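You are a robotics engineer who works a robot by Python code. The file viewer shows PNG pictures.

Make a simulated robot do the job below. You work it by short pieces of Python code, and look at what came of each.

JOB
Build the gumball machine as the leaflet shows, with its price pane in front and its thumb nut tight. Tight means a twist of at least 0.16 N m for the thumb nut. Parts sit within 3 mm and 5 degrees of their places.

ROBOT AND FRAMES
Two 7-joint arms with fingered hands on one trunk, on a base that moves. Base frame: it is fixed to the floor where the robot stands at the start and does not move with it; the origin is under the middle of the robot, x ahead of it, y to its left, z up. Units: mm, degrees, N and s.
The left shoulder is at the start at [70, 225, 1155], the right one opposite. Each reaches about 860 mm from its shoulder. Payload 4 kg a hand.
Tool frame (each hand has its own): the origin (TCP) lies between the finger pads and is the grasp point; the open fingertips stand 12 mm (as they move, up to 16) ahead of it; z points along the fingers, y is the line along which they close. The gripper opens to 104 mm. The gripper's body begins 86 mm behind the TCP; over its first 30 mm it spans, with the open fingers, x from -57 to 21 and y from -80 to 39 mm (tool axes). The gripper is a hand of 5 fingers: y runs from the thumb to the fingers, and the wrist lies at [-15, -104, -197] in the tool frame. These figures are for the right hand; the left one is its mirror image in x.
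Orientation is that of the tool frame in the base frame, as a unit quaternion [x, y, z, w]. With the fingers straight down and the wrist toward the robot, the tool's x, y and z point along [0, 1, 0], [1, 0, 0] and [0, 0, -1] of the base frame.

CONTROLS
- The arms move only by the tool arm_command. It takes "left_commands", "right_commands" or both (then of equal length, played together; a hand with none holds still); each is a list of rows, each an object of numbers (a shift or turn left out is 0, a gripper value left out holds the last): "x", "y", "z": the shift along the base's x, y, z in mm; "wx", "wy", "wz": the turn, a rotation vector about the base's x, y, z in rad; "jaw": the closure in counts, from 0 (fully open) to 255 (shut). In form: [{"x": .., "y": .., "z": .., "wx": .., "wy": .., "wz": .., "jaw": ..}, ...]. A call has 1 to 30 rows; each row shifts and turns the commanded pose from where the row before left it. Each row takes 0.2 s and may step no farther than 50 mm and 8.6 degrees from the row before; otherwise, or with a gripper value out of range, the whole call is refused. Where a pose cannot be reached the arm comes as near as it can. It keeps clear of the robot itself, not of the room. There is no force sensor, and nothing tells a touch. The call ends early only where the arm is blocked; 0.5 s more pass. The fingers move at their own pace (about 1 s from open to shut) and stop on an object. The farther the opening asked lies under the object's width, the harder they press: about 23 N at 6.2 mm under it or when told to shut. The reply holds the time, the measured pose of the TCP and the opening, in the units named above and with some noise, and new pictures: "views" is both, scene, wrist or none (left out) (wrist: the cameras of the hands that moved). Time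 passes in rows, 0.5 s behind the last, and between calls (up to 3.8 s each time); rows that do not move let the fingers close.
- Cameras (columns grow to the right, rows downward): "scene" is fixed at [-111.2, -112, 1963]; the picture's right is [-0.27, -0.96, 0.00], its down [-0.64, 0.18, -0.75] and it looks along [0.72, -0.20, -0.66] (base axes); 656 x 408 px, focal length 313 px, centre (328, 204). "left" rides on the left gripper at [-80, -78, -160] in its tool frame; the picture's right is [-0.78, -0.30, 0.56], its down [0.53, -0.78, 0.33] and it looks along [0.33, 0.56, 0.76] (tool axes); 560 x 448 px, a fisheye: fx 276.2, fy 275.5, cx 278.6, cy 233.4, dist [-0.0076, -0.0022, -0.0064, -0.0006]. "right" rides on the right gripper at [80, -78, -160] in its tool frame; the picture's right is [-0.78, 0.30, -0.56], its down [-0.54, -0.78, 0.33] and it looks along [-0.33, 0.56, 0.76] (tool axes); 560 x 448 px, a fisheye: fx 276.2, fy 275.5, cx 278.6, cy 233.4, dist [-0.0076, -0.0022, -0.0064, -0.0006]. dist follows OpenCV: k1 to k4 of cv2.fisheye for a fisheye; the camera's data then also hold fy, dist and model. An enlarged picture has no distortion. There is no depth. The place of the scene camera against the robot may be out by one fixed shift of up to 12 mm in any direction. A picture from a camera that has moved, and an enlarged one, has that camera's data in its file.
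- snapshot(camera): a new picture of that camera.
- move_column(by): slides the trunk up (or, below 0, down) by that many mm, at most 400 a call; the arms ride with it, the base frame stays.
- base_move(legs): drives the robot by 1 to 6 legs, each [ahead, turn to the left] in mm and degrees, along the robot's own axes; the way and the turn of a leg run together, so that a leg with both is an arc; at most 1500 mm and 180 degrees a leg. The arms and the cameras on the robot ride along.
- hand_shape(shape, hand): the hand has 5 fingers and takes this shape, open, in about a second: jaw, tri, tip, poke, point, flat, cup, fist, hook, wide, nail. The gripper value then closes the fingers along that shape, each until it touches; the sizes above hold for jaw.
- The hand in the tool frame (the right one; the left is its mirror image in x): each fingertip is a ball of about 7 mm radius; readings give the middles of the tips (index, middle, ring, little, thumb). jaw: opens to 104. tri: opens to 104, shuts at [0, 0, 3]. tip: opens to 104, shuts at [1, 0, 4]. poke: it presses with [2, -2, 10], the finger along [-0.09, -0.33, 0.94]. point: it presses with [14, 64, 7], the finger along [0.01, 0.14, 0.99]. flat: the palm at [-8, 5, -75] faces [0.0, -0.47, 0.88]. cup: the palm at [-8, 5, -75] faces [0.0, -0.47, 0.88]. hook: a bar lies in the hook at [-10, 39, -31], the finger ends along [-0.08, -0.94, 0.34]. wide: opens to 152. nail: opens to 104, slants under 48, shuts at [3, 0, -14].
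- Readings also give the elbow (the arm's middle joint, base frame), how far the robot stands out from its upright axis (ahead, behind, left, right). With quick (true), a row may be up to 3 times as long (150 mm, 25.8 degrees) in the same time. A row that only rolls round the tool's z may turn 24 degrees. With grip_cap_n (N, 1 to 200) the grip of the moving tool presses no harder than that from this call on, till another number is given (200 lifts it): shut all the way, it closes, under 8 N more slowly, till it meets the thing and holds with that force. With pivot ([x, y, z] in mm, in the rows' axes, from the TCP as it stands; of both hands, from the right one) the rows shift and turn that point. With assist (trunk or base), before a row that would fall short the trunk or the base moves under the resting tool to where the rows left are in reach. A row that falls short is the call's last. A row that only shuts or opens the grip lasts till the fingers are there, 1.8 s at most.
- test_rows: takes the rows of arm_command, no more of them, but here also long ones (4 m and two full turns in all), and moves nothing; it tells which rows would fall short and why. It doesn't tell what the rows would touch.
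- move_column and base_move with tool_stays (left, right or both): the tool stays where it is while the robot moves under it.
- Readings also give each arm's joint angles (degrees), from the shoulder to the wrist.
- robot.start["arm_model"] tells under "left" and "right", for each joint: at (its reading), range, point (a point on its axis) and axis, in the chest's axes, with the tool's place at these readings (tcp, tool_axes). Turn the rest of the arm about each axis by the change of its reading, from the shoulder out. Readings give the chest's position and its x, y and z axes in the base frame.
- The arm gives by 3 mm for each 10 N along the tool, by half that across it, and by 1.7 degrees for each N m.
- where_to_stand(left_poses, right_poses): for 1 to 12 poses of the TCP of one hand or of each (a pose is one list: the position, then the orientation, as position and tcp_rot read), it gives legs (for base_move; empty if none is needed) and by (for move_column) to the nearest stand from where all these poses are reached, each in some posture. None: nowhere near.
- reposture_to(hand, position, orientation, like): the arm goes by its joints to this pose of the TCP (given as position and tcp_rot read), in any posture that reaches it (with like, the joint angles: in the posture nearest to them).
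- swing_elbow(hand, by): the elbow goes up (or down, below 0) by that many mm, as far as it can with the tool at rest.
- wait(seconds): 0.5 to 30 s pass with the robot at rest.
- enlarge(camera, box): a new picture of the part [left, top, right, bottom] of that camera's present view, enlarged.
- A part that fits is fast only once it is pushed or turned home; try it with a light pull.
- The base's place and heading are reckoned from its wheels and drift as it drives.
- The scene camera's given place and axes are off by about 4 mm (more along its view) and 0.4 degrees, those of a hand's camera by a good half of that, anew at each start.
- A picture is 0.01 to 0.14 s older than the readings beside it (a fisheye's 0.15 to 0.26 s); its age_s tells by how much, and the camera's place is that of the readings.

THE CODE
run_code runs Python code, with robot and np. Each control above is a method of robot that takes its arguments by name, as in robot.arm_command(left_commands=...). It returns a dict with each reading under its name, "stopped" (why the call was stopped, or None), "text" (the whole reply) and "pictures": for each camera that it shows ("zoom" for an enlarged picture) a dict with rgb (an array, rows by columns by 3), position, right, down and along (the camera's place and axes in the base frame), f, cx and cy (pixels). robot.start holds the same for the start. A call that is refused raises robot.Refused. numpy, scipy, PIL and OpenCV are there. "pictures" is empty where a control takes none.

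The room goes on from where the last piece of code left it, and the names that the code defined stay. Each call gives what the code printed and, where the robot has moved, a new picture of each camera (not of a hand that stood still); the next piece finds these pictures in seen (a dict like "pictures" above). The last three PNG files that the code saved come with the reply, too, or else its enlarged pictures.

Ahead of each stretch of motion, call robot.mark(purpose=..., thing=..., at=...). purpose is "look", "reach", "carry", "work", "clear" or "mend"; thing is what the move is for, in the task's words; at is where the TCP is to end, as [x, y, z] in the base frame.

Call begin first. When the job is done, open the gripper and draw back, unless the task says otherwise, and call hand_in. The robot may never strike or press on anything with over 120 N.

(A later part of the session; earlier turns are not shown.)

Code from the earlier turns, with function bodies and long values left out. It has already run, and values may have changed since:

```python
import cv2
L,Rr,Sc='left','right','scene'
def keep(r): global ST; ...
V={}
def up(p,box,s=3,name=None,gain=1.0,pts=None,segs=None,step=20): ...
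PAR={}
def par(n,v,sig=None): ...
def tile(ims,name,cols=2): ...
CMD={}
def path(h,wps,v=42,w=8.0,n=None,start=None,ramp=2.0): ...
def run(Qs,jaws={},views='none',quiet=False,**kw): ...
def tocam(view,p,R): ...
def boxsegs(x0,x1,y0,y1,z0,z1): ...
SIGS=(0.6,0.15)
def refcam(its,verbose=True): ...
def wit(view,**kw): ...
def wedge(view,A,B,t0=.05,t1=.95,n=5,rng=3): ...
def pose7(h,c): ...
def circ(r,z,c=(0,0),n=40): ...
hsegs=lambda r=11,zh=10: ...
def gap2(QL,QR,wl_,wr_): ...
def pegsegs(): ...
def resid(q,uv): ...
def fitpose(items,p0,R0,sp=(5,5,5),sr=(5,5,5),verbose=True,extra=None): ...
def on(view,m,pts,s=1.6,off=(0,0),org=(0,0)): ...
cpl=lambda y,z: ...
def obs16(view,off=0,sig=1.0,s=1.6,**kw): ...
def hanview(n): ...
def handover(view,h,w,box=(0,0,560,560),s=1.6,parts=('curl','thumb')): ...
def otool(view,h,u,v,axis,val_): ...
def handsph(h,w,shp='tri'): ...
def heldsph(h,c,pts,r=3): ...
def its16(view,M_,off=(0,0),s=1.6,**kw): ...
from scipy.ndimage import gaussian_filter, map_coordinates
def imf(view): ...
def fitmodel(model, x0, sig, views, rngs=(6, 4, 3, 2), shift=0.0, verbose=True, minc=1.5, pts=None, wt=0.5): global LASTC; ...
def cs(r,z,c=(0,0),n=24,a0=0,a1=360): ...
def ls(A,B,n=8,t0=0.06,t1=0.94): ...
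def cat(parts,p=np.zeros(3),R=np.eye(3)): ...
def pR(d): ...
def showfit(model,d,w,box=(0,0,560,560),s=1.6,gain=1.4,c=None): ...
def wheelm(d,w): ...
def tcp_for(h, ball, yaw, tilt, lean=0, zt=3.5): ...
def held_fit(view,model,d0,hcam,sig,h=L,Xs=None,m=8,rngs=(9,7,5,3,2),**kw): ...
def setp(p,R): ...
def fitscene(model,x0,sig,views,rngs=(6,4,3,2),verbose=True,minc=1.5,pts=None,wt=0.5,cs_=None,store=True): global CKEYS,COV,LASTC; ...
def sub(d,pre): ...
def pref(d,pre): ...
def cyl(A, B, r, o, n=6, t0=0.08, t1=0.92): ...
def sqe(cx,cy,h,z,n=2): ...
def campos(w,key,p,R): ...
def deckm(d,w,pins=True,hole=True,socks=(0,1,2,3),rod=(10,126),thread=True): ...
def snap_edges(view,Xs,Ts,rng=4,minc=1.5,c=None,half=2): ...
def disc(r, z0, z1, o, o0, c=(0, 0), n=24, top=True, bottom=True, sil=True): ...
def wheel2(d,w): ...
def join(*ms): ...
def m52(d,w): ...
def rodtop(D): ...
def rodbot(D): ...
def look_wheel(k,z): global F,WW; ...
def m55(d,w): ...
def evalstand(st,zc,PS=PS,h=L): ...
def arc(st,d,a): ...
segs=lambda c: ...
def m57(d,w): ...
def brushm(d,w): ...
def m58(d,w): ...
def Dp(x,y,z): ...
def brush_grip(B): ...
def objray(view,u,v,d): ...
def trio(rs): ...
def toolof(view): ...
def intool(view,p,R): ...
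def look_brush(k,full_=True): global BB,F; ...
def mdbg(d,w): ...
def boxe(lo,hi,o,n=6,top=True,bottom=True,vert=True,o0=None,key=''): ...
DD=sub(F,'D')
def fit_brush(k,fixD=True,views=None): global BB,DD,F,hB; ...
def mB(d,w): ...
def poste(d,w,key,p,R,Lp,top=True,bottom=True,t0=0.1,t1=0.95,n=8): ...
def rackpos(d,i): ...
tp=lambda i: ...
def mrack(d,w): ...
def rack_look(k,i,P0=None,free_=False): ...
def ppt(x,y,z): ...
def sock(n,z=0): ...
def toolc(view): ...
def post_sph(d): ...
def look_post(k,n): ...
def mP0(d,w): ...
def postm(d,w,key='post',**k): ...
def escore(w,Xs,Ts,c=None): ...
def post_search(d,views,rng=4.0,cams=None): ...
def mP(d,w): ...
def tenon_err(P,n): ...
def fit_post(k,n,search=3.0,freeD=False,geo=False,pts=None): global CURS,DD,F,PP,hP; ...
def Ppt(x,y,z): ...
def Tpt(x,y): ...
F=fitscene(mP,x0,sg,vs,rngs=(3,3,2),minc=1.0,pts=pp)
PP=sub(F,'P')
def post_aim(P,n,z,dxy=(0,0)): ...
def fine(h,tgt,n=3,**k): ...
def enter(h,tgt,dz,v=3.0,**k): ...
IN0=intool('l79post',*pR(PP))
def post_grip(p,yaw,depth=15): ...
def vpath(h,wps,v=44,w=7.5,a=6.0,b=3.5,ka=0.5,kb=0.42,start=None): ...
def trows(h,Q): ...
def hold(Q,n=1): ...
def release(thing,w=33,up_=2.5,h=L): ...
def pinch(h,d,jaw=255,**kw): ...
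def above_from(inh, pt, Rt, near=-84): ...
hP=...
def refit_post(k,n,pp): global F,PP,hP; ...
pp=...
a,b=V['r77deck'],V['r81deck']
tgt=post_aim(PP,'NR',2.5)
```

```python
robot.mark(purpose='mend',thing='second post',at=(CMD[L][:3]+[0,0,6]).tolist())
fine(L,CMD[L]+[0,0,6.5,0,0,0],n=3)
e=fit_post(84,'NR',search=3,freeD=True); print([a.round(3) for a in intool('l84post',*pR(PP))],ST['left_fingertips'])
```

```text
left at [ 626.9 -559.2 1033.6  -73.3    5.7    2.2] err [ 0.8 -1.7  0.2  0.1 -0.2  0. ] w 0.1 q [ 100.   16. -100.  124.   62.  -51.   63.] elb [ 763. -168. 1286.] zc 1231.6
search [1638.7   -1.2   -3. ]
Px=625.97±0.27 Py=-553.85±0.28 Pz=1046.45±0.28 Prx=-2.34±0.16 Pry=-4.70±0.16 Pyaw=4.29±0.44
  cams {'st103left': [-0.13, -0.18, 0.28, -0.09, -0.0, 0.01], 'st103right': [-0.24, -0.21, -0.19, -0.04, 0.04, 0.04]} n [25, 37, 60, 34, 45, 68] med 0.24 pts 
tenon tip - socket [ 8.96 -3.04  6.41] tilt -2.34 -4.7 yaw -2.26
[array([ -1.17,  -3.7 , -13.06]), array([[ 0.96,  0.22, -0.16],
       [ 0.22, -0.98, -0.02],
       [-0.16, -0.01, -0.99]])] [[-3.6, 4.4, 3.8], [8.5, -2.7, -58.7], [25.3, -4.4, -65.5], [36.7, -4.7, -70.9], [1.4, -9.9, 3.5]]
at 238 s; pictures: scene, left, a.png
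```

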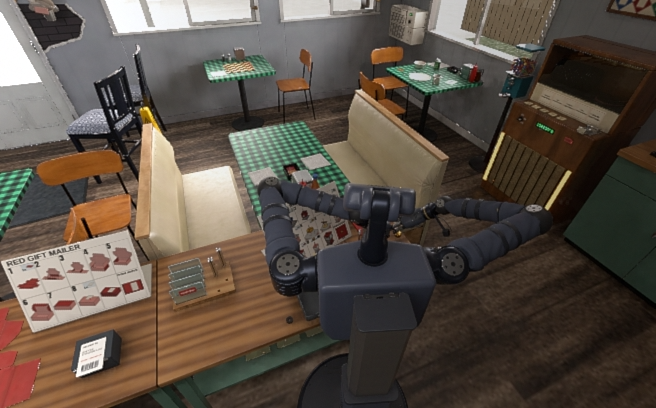

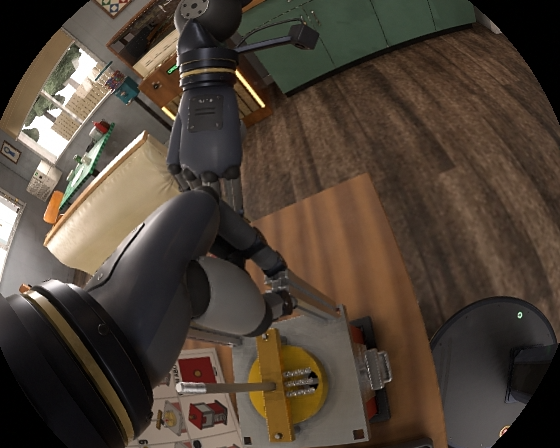

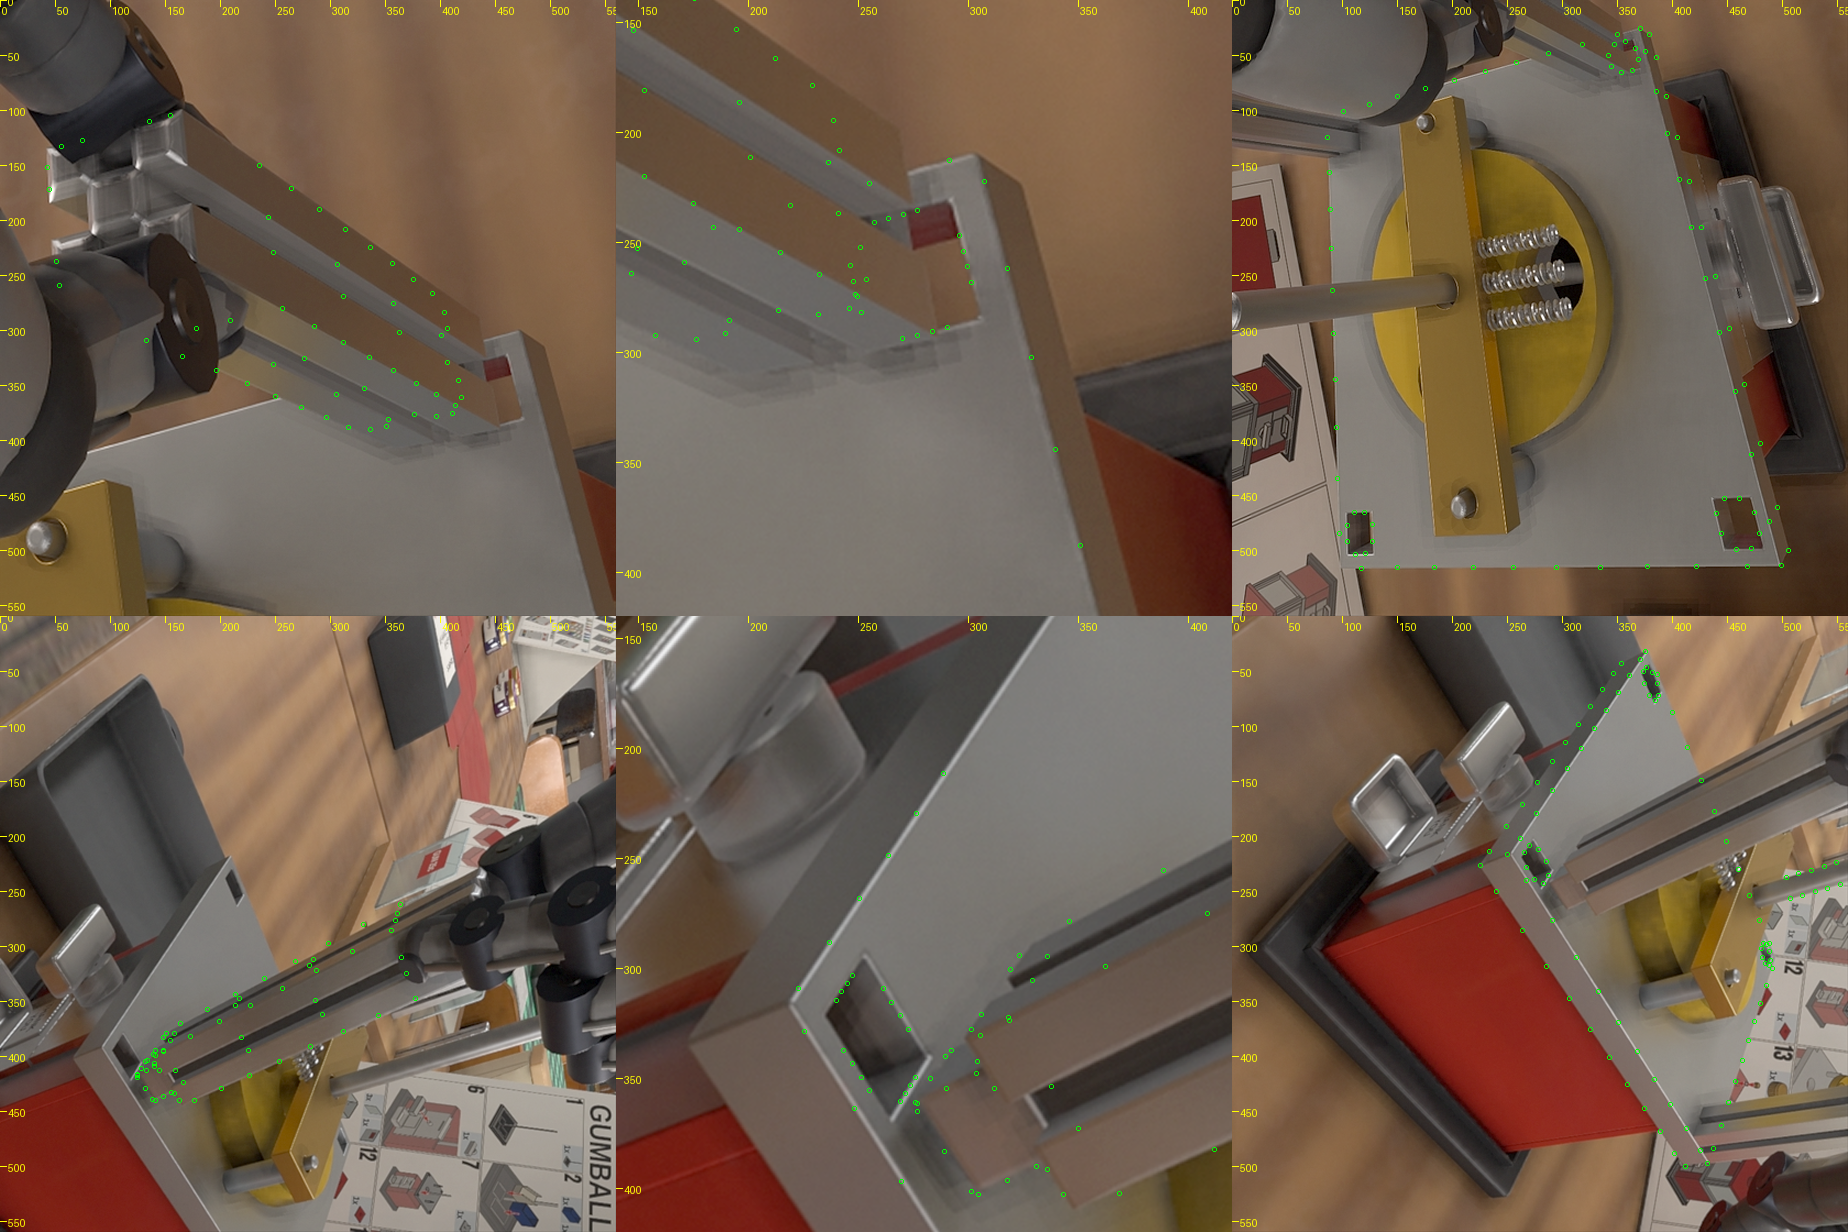

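```python
tile([up(V['l84post'],(0,60,560,480),1.6,gain=1.7,step=20),up(V['r84post'],(100,150,560,495),1.95,gain=1.5,step=20),up(V['l84sock'],(150,150,350,350),4,gain=1.0,step=20),up(V['r84sock'],(200,240,400,440),4,gain=1.5,step=20)],'a.png')
def enh(w,box,s=4,k=3.0,step=20):
    p=dict(V[w]); im=p['rgb'].astype(float); bl=gaussian_filter(im,(14,14,0)); p['rgb']=np.clip(0.6*bl+50+k*(gaussian_filter(im,(0.6,0.6,0))-bl),0,255).astype(np.uint8); return up(p,box,s,step=step)
enh('l84sock',(150,150,350,350)).save('b.png')
```

```text
at 238 s; pictures: a.png, b.png
```

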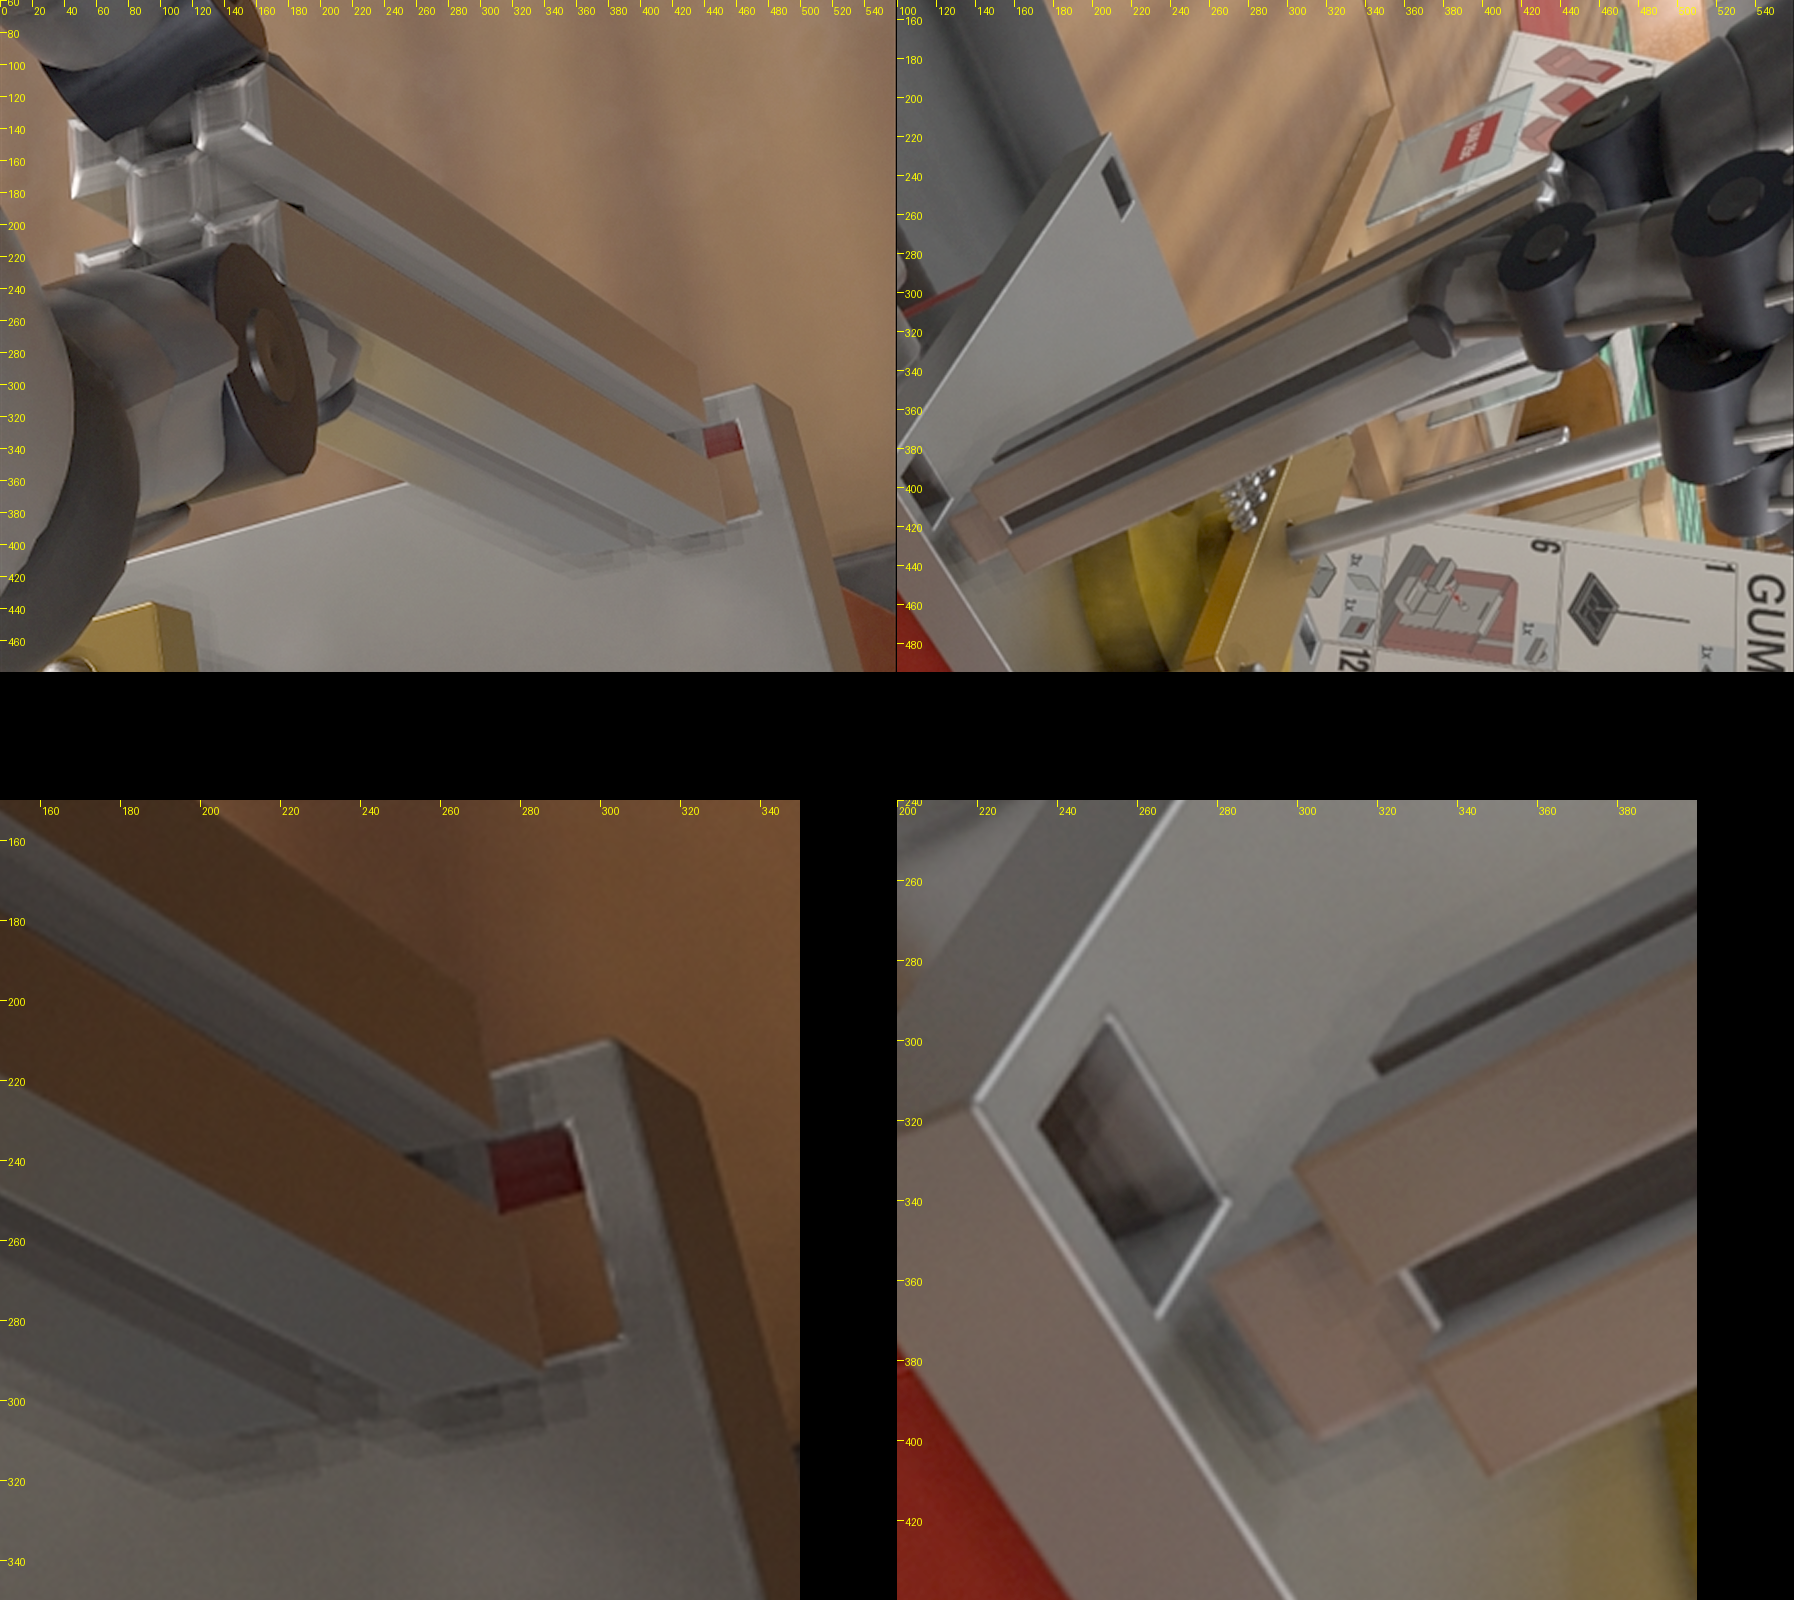

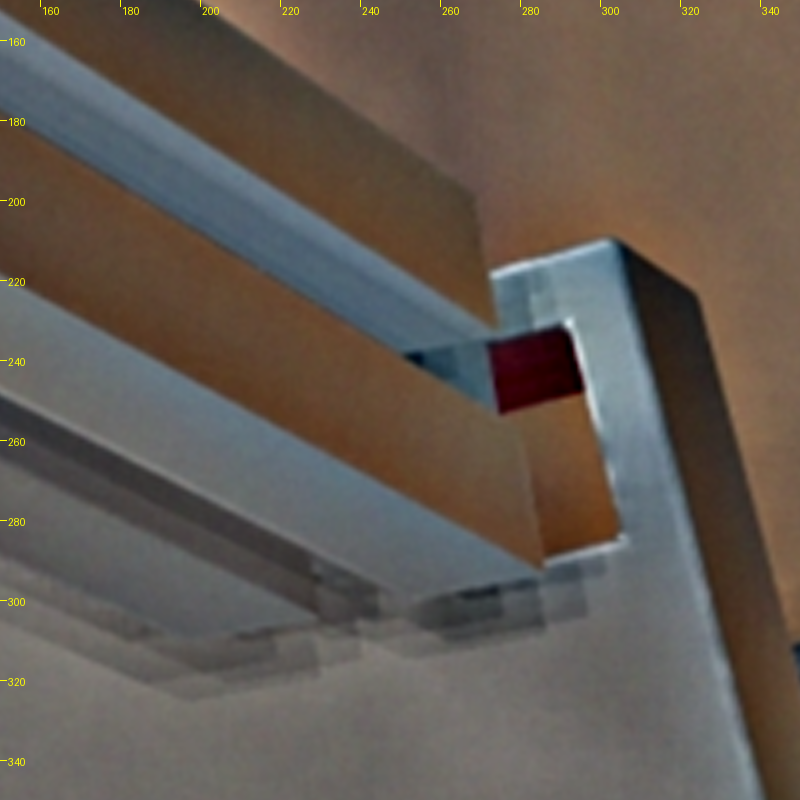

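```python
r=keep(robot.wait(seconds=1.0)); print(r['left_gripper_width'],r['left_fingertips'])
look_post(85,'NR'); print(V['l85sock']['age_s'],V['r85sock']['age_s'],V['l84sock']['age_s'],V['r84sock']['age_s'])
def clickpic(k): tile([up(V[f'l{k}post'],(0,60,560,480),1.6,gain=1.7,step=20),up(V[f'r{k}post'],(100,150,560,495),1.95,gain=1.5,step=20),enh(f'l{k}sock',(150,150,350,350)),enh(f'r{k}sock',(200,220,400,420),k=2)],'a.png')
clickpic(85)
```

```text
0.1 [[-3.1, 4.0, 4.1], [8.5, -2.7, -58.7], [25.3, -4.4, -65.5], [36.7, -4.7, -70.9], [3.4, -9.7, 2.9]]
0.19 0.247 0.19 0.246
at 239 s; pictures: scene, a.png
```

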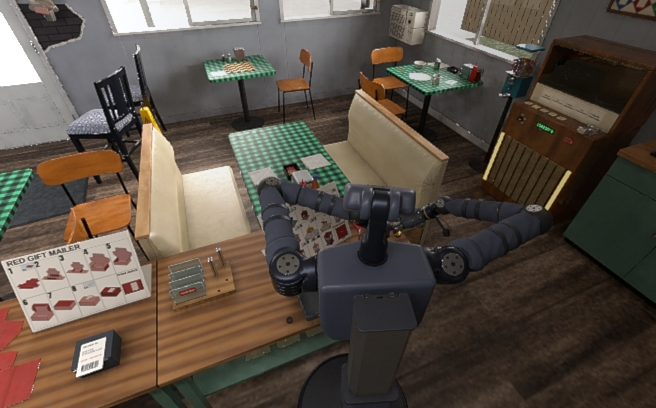

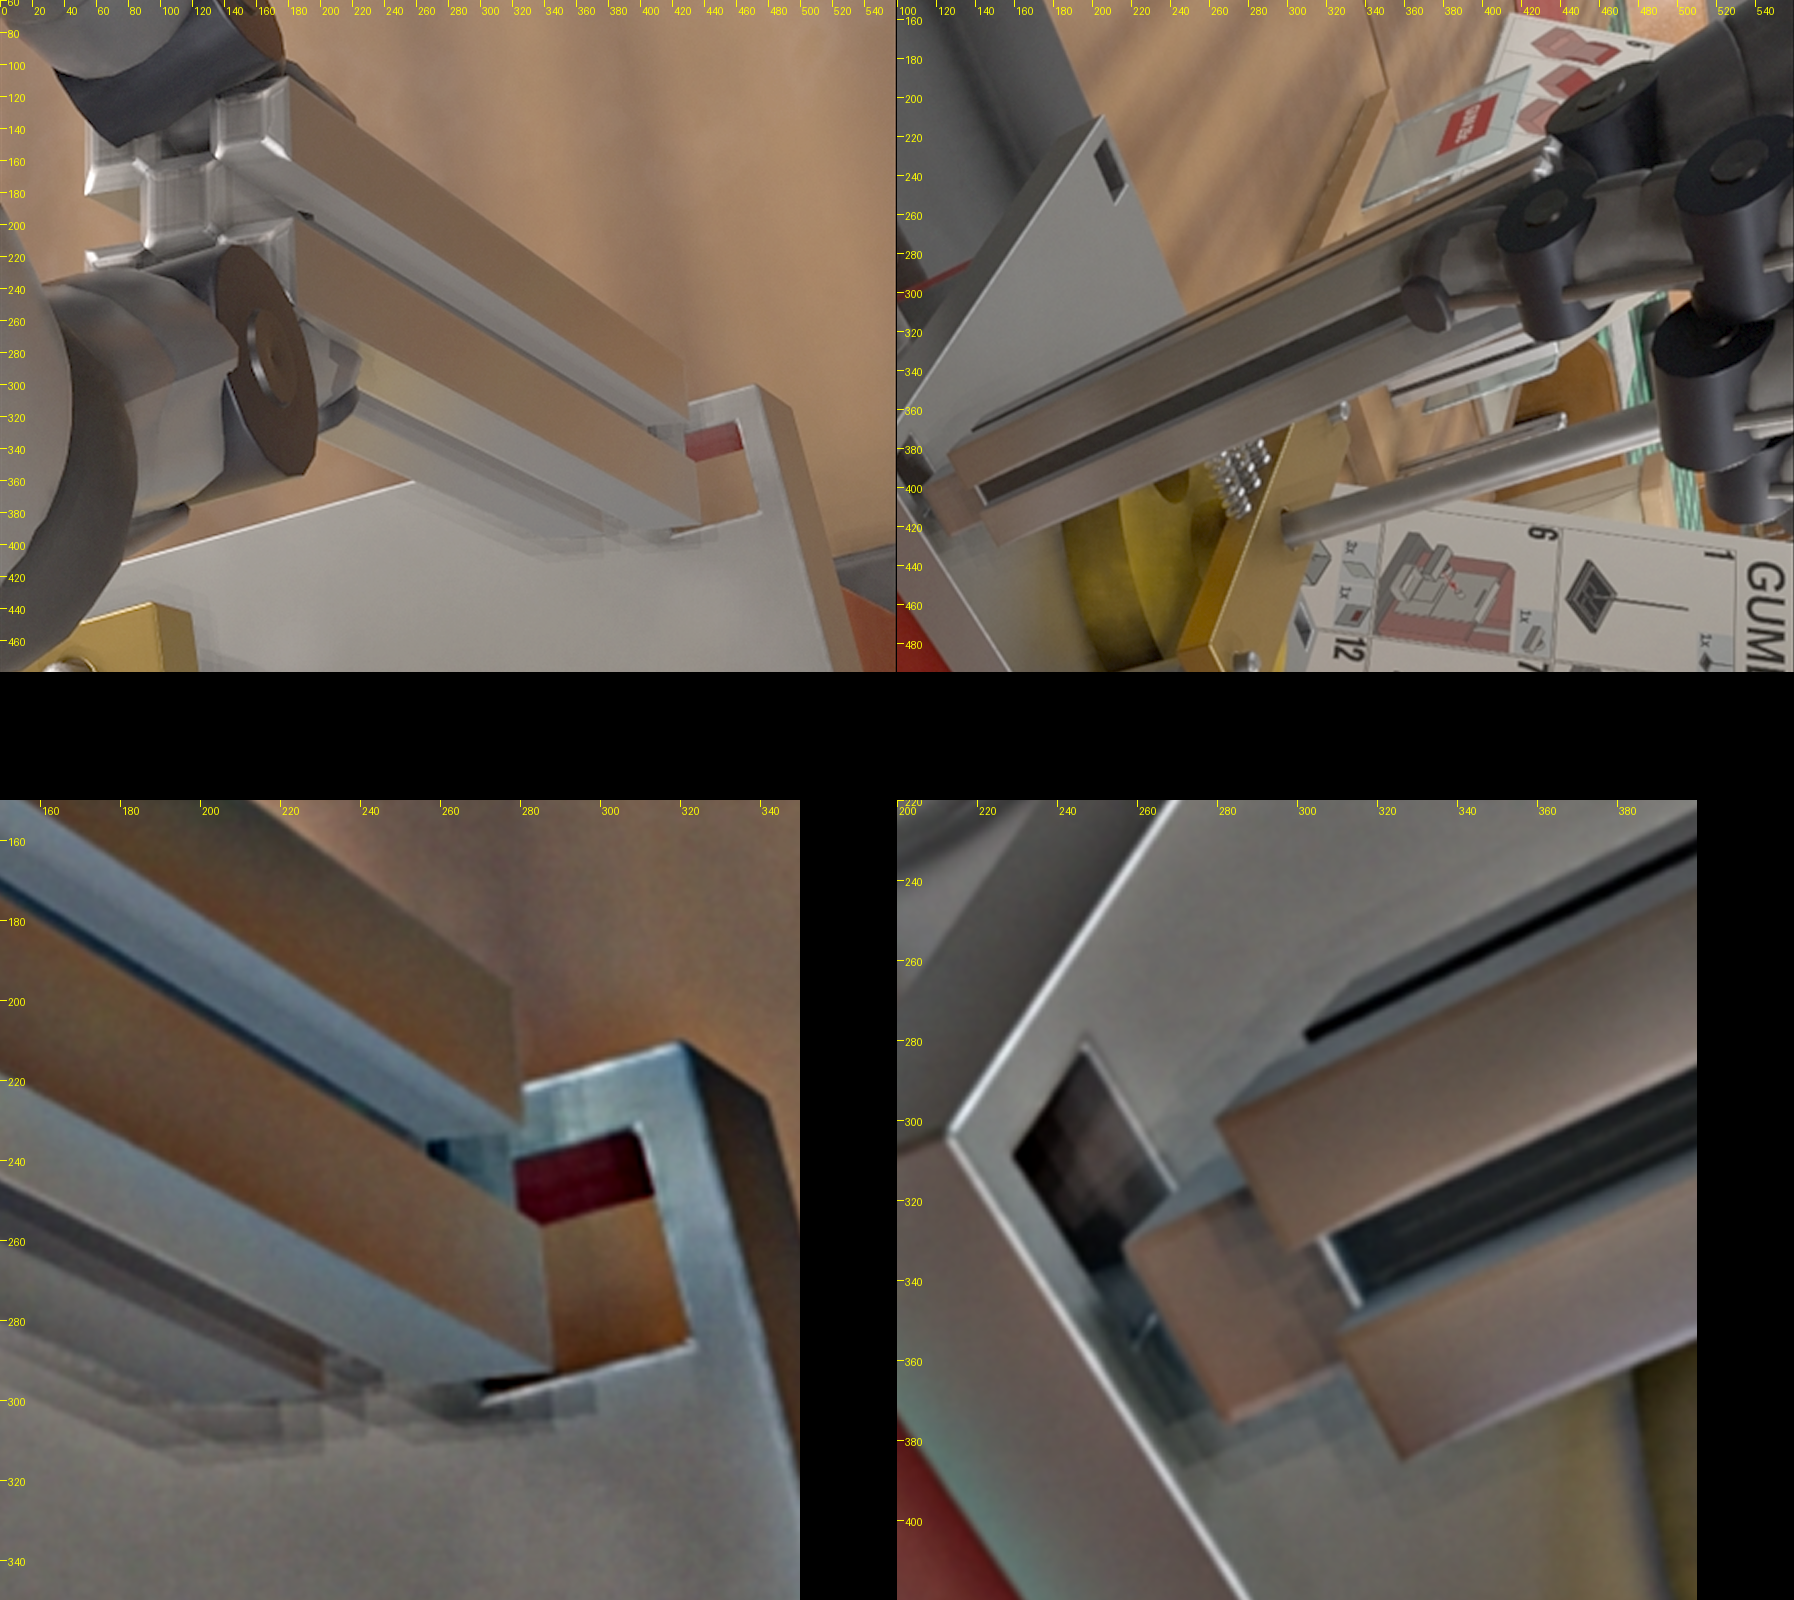

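```python
pp=[('l85post',Ppt(0,0,0),(113,187)),('l85sock',Ppt(-1,-1,1),(277.5,197)),('l85sock',Ppt(-1,1,1),(288,292)),('l85sock',Ppt(1,1,1),(195,300.5)),
    ('r85sock',Ppt(-1,-1,1),(279,299.5)),('r85sock',Ppt(-1,1,1),(313,265)),('r85sock',Ppt(1,-1,1),(326.5,385)),('r85sock',Tpt(-1,-1),(256,330.5)),('r85sock',Tpt(1,-1),(283,376))]
PP['yaw']=-3
refit_post(85,'NR',pp); print([a.round(3) for a in intool('l85post',*pR(PP))])
```

```text
Traceback (most recent call last):
  File "code205", line 4, in <module>
    refit_post(85,'NR',pp); print([a.round(3) for a in intool('l85post',*pR(PP))])
    ~~~~~~~~~~^^^^^^^^^^^^
  File "code199", line 5, in refit_post
    for i in range(6): PAR[f'{c}.{i}'][0]=0
                       ~~~^^^^^^^^^^^^
KeyError: 'st104left.0'
at 239 s; pictures: none, as the robot has not moved
```

```python
for c in ('left','right'):
    for i in range(6): par(f"st{V['l85post']['st']}{c}.{i}",0,SIGS[0] if i<3 else SIGS[1])
refit_post(85,'NR',pp); print([a.round(3) for a in intool('l85post',*pR(PP))])
```

```text
Px=626.57±0.20 Py=-554.35±0.22 Pz=1044.51±0.17 Prx=-1.33±0.10 Pry=-2.91±0.10 Pyaw=-1.65±0.25
  cams {'st104left': [-0.26, -0.09, 0.37, -0.09, -0.02, 0.0], 'st104right': [-0.16, -0.15, -0.26, -0.01, 0.02, 0.09]} n [47, 63, 60, 34, 47, 77] med 0.26 pts [-0.3 -0.2 -0.1 -0.6 -0.1  0.6  1.8  0.6  0.4  0.5  1.5 -0.1 -0.3  0.7  0.4  0.9 -1.   0.6]
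tenon tip - socket [ 5.81 -1.42  4.16] tilt -1.33 -2.91 yaw -8.21
[array([ -0.56,  -3.12, -11.23]), array([[ 0.94,  0.31, -0.14],
       [ 0.32, -0.95,  0.  ],
       [-0.13, -0.05, -0.99]])]
at 239 s; pictures: a.png
```

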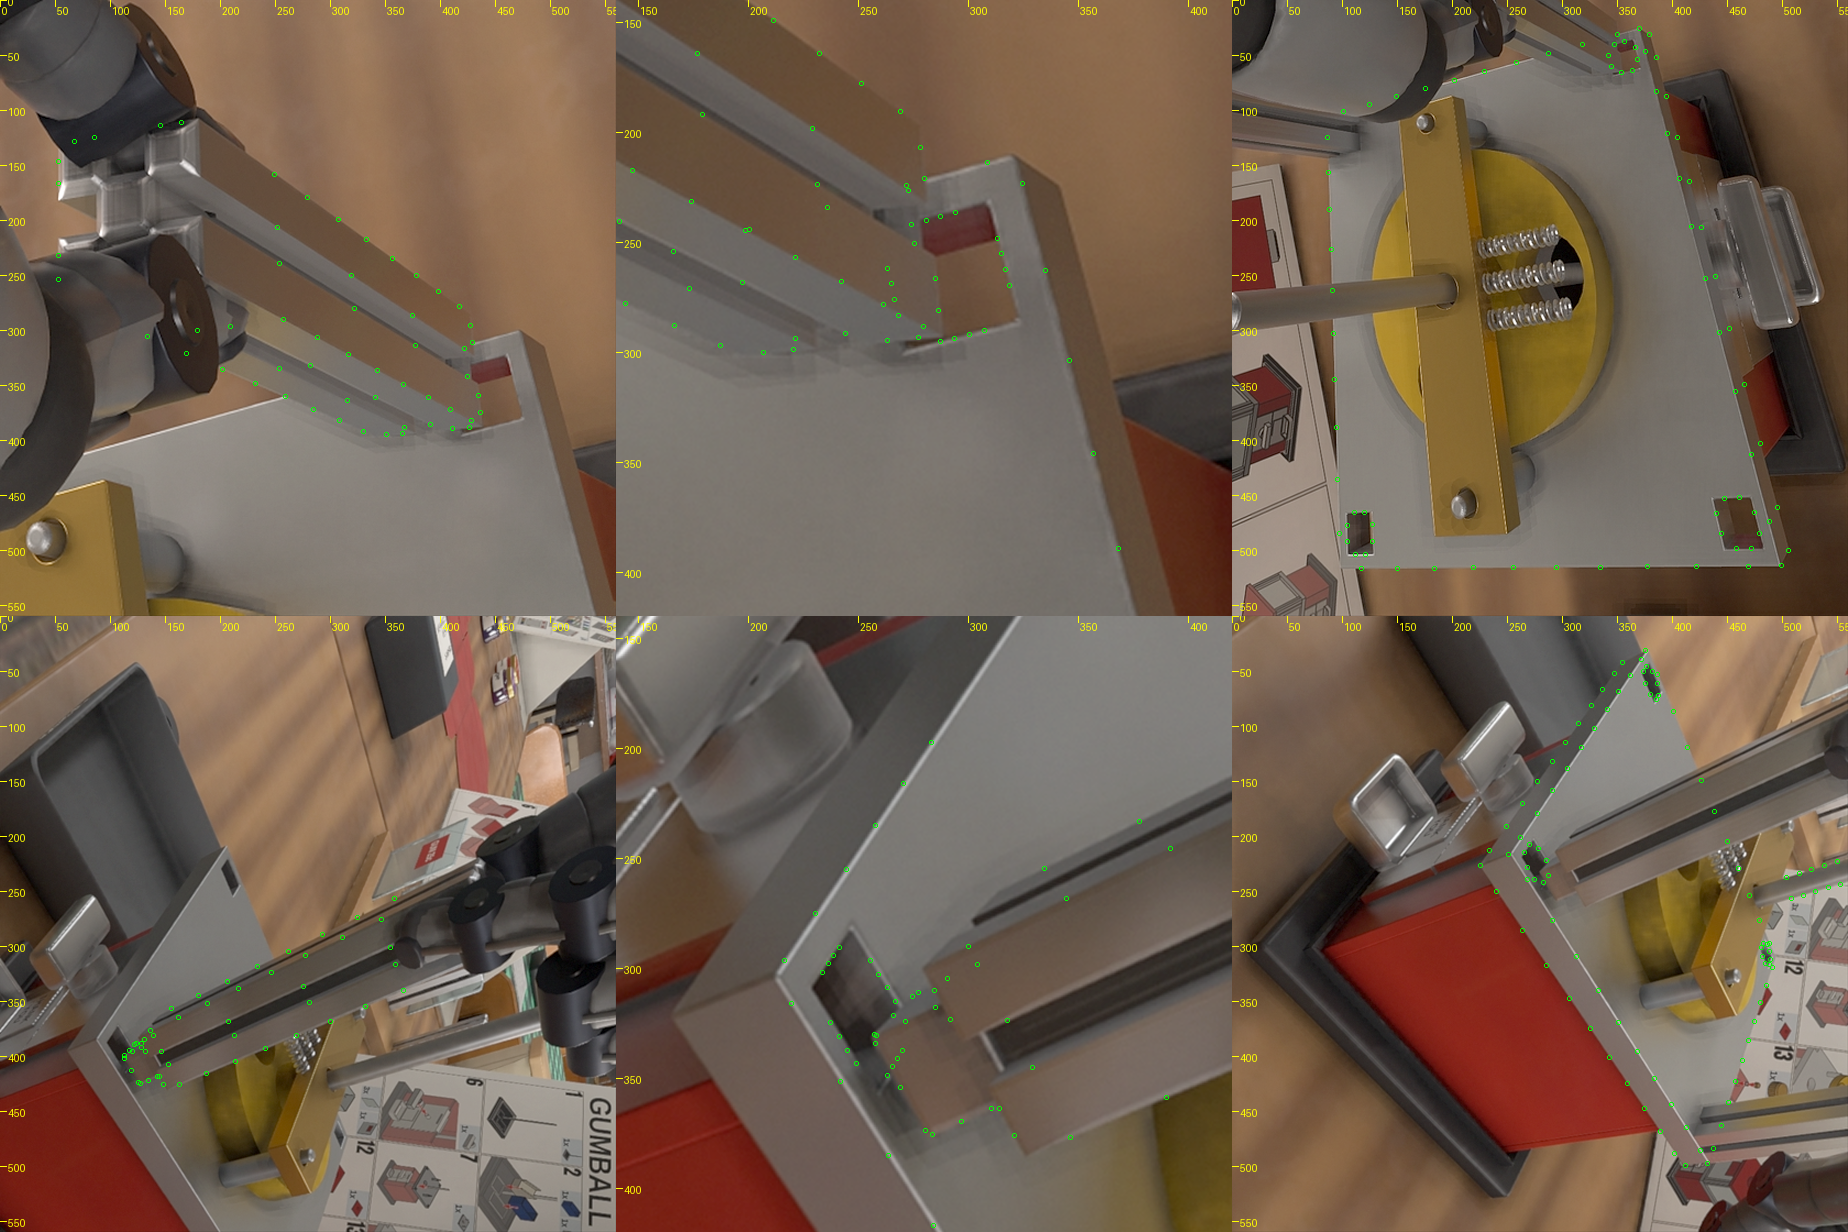

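```python
robot.mark(purpose='carry',thing='second post',at=sock('NR',97).tolist())
tgt=post_aim(PP,'NR',5); print(tgt.round(2))
Q=hold(path(L,[tgt],n=4),2); run({L:Q},{L:255},grip_cap_n=10); print(ST['left_fingertips'])
e=fit_post(86,'NR',search=2.4); print([a.round(3) for a in intool('l86post',*pR(PP))])
```

```text
[ 626.15 -558.61 1034.42  -65.16    8.26    0.04]
left at [ 627.7 -559.5 1035.1  -65.4    8.2    0.4] err [ 1.6 -0.9  0.7 -0.3 -0.1  0.4] w 0.1 q [100.  15. -99. 124.  62. -55.  72.] elb [ 761. -172. 1283.] zc 1231.4
[[-0.4, 5.7, 4.0], [7.8, -3.4, -57.6], [24.6, -3.8, -64.3], [36.7, -6.0, -68.3], [3.4, -9.7, 2.9]]
search [1775.9   -0.6   -0.3]
Px=627.79±0.21 Py=-555.07±0.24 Pz=1045.46±0.23 Prx=-0.81±0.11 Pry=0.49±0.11 Pyaw=10.46±0.30
  cams {'st105left': [-0.11, 0.07, -0.2, 0.06, 0.06, -0.05], 'st105right': [-0.2, -0.06, -0.12, -0.04, 0.05, 0.02]} n [47, 63, 62, 53, 59, 78] med 0.21 pts 
tenon tip - socket [-0.12 -1.06  4.93] tilt -0.81 0.49 yaw 3.9
[array([  0.2 ,  -3.23, -11.15]), array([[ 0.96,  0.24, -0.13],
       [ 0.24, -0.97, -0.  ],
       [-0.12, -0.03, -0.99]])]
at 241 s; pictures: scene, left, a.png
```

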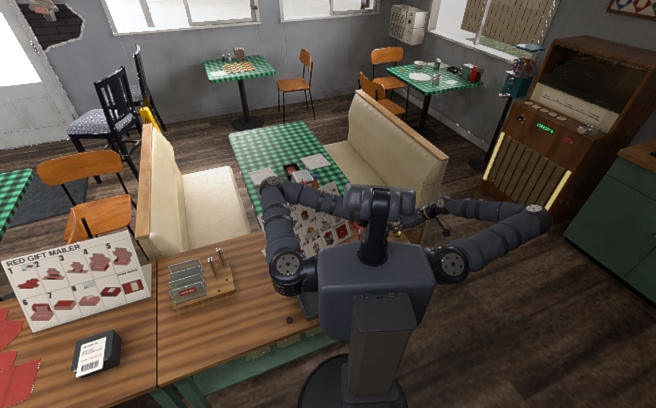

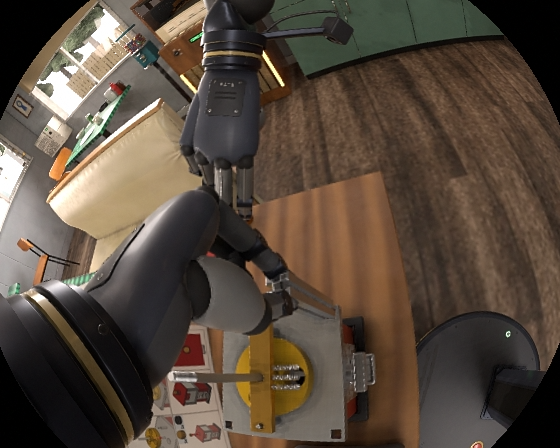

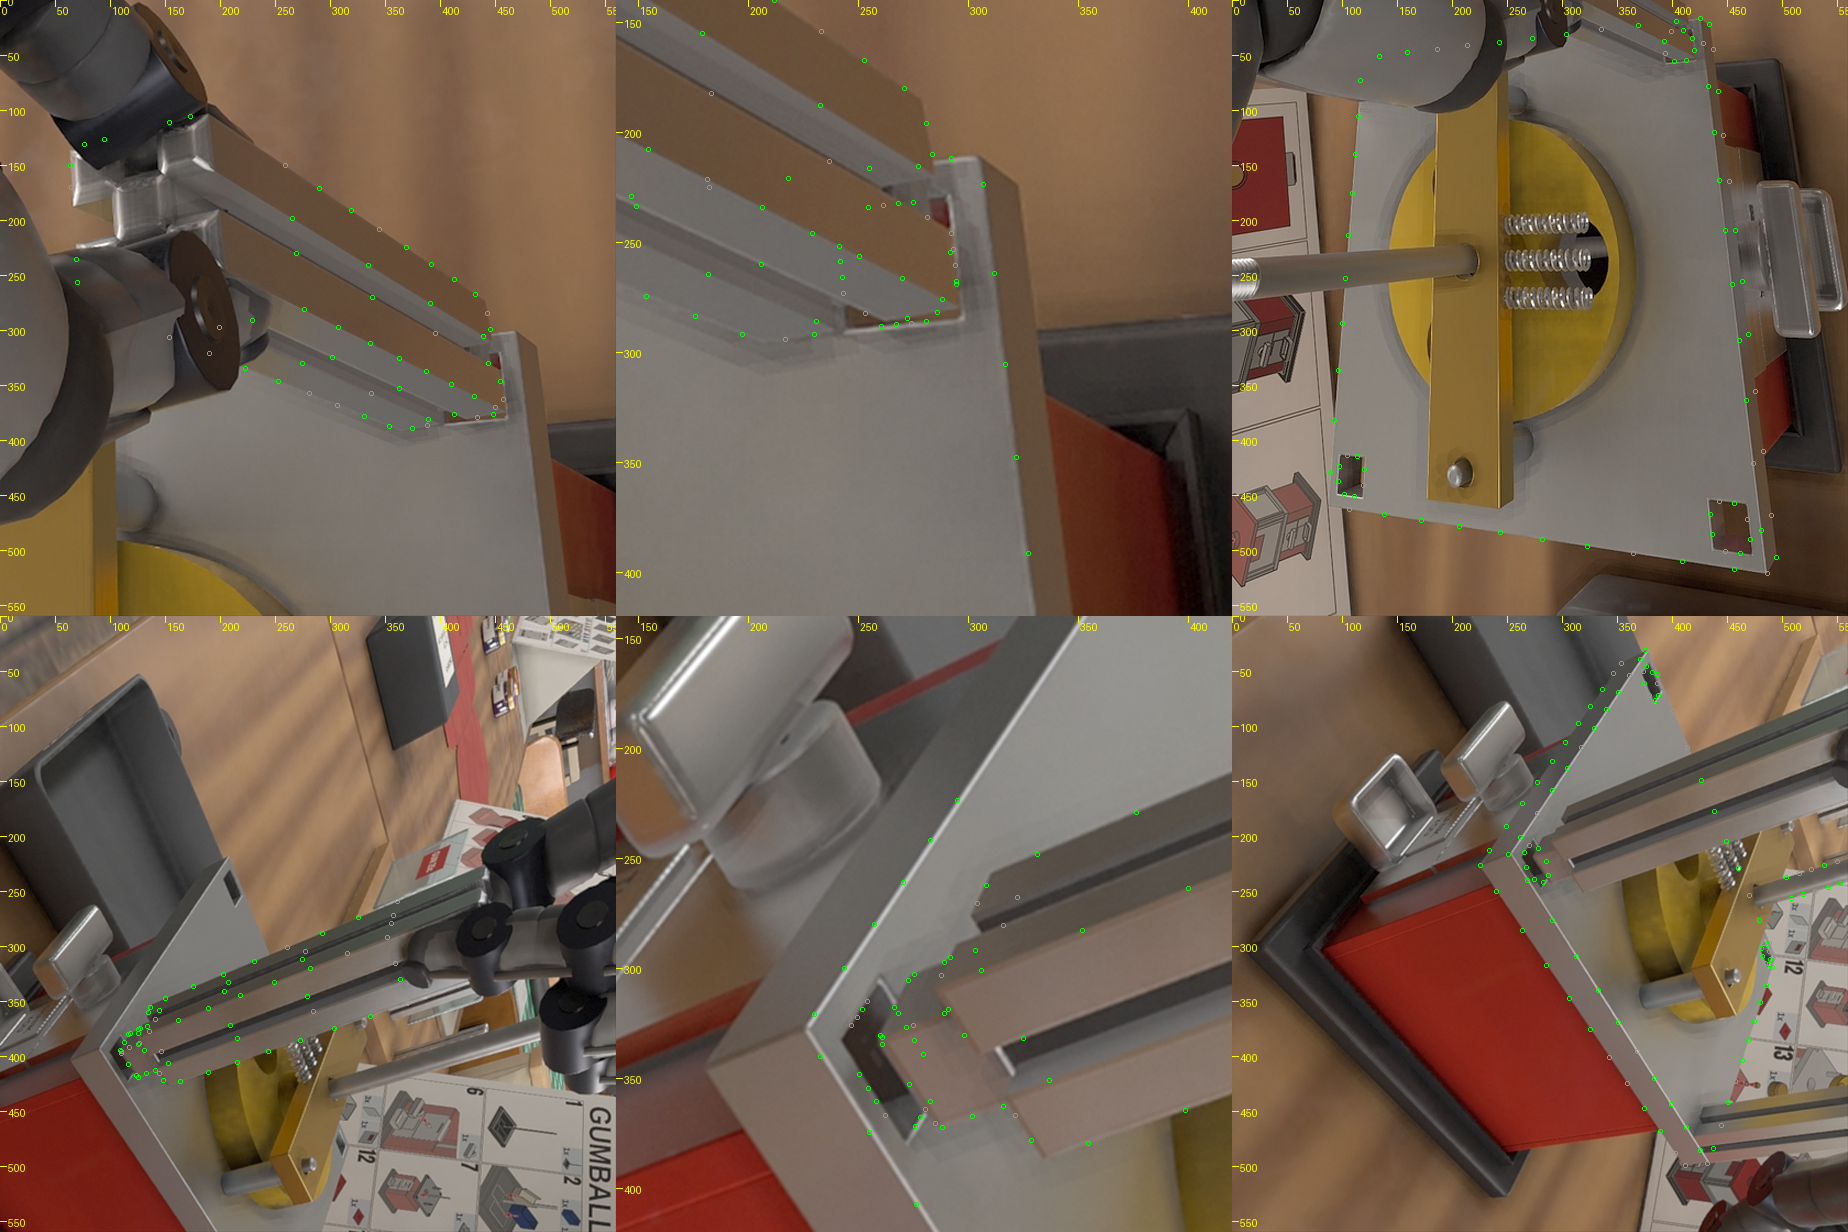

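```python
tgt=post_aim(PP,'NR',3); print(tgt.round(2))
fine(L,tgt,n=3)
e=fit_post(87,'NR',search=1.2); print([a.round(3) for a in intool('l87post',*pR(PP))])
```

```text
[ 625.02 -558.88 1032.44  -69.06    7.47   -0.49]
left at [ 625.7 -560.1 1033.8  -69.     7.6   -0.5] err [ 0.7 -1.2  1.4  0.   0.1  0. ] w 0.1 q [ 100.   14. -100.  123.   65.  -53.   66.] elb [ 761. -175. 1286.] zc 1231.4
search [2374.2    0.    -0.3]
Px=626.80±0.21 Py=-556.00±0.27 Pz=1044.10±0.26 Prx=0.38±0.12 Pry=0.28±0.12 Pyaw=7.65±0.33
  cams {'st106left': [-0.23, 0.14, -0.13, 0.15, 0.09, 0.24], 'st106right': [-0.32, -0.27, -0.2, 0.02, 0.03, 0.05]} n [42, 56, 57, 51, 55, 73] med 0.32 pts 
tenon tip - socket [-0.65  0.53  3.55] tilt 0.38 0.28 yaw 1.1
[array([  0.  ,  -3.25, -11.38]), array([[ 0.96,  0.23, -0.13],
       [ 0.24, -0.97, -0.  ],
       [-0.13, -0.03, -0.99]])]
at 242 s; pictures: scene, left, a.png
```

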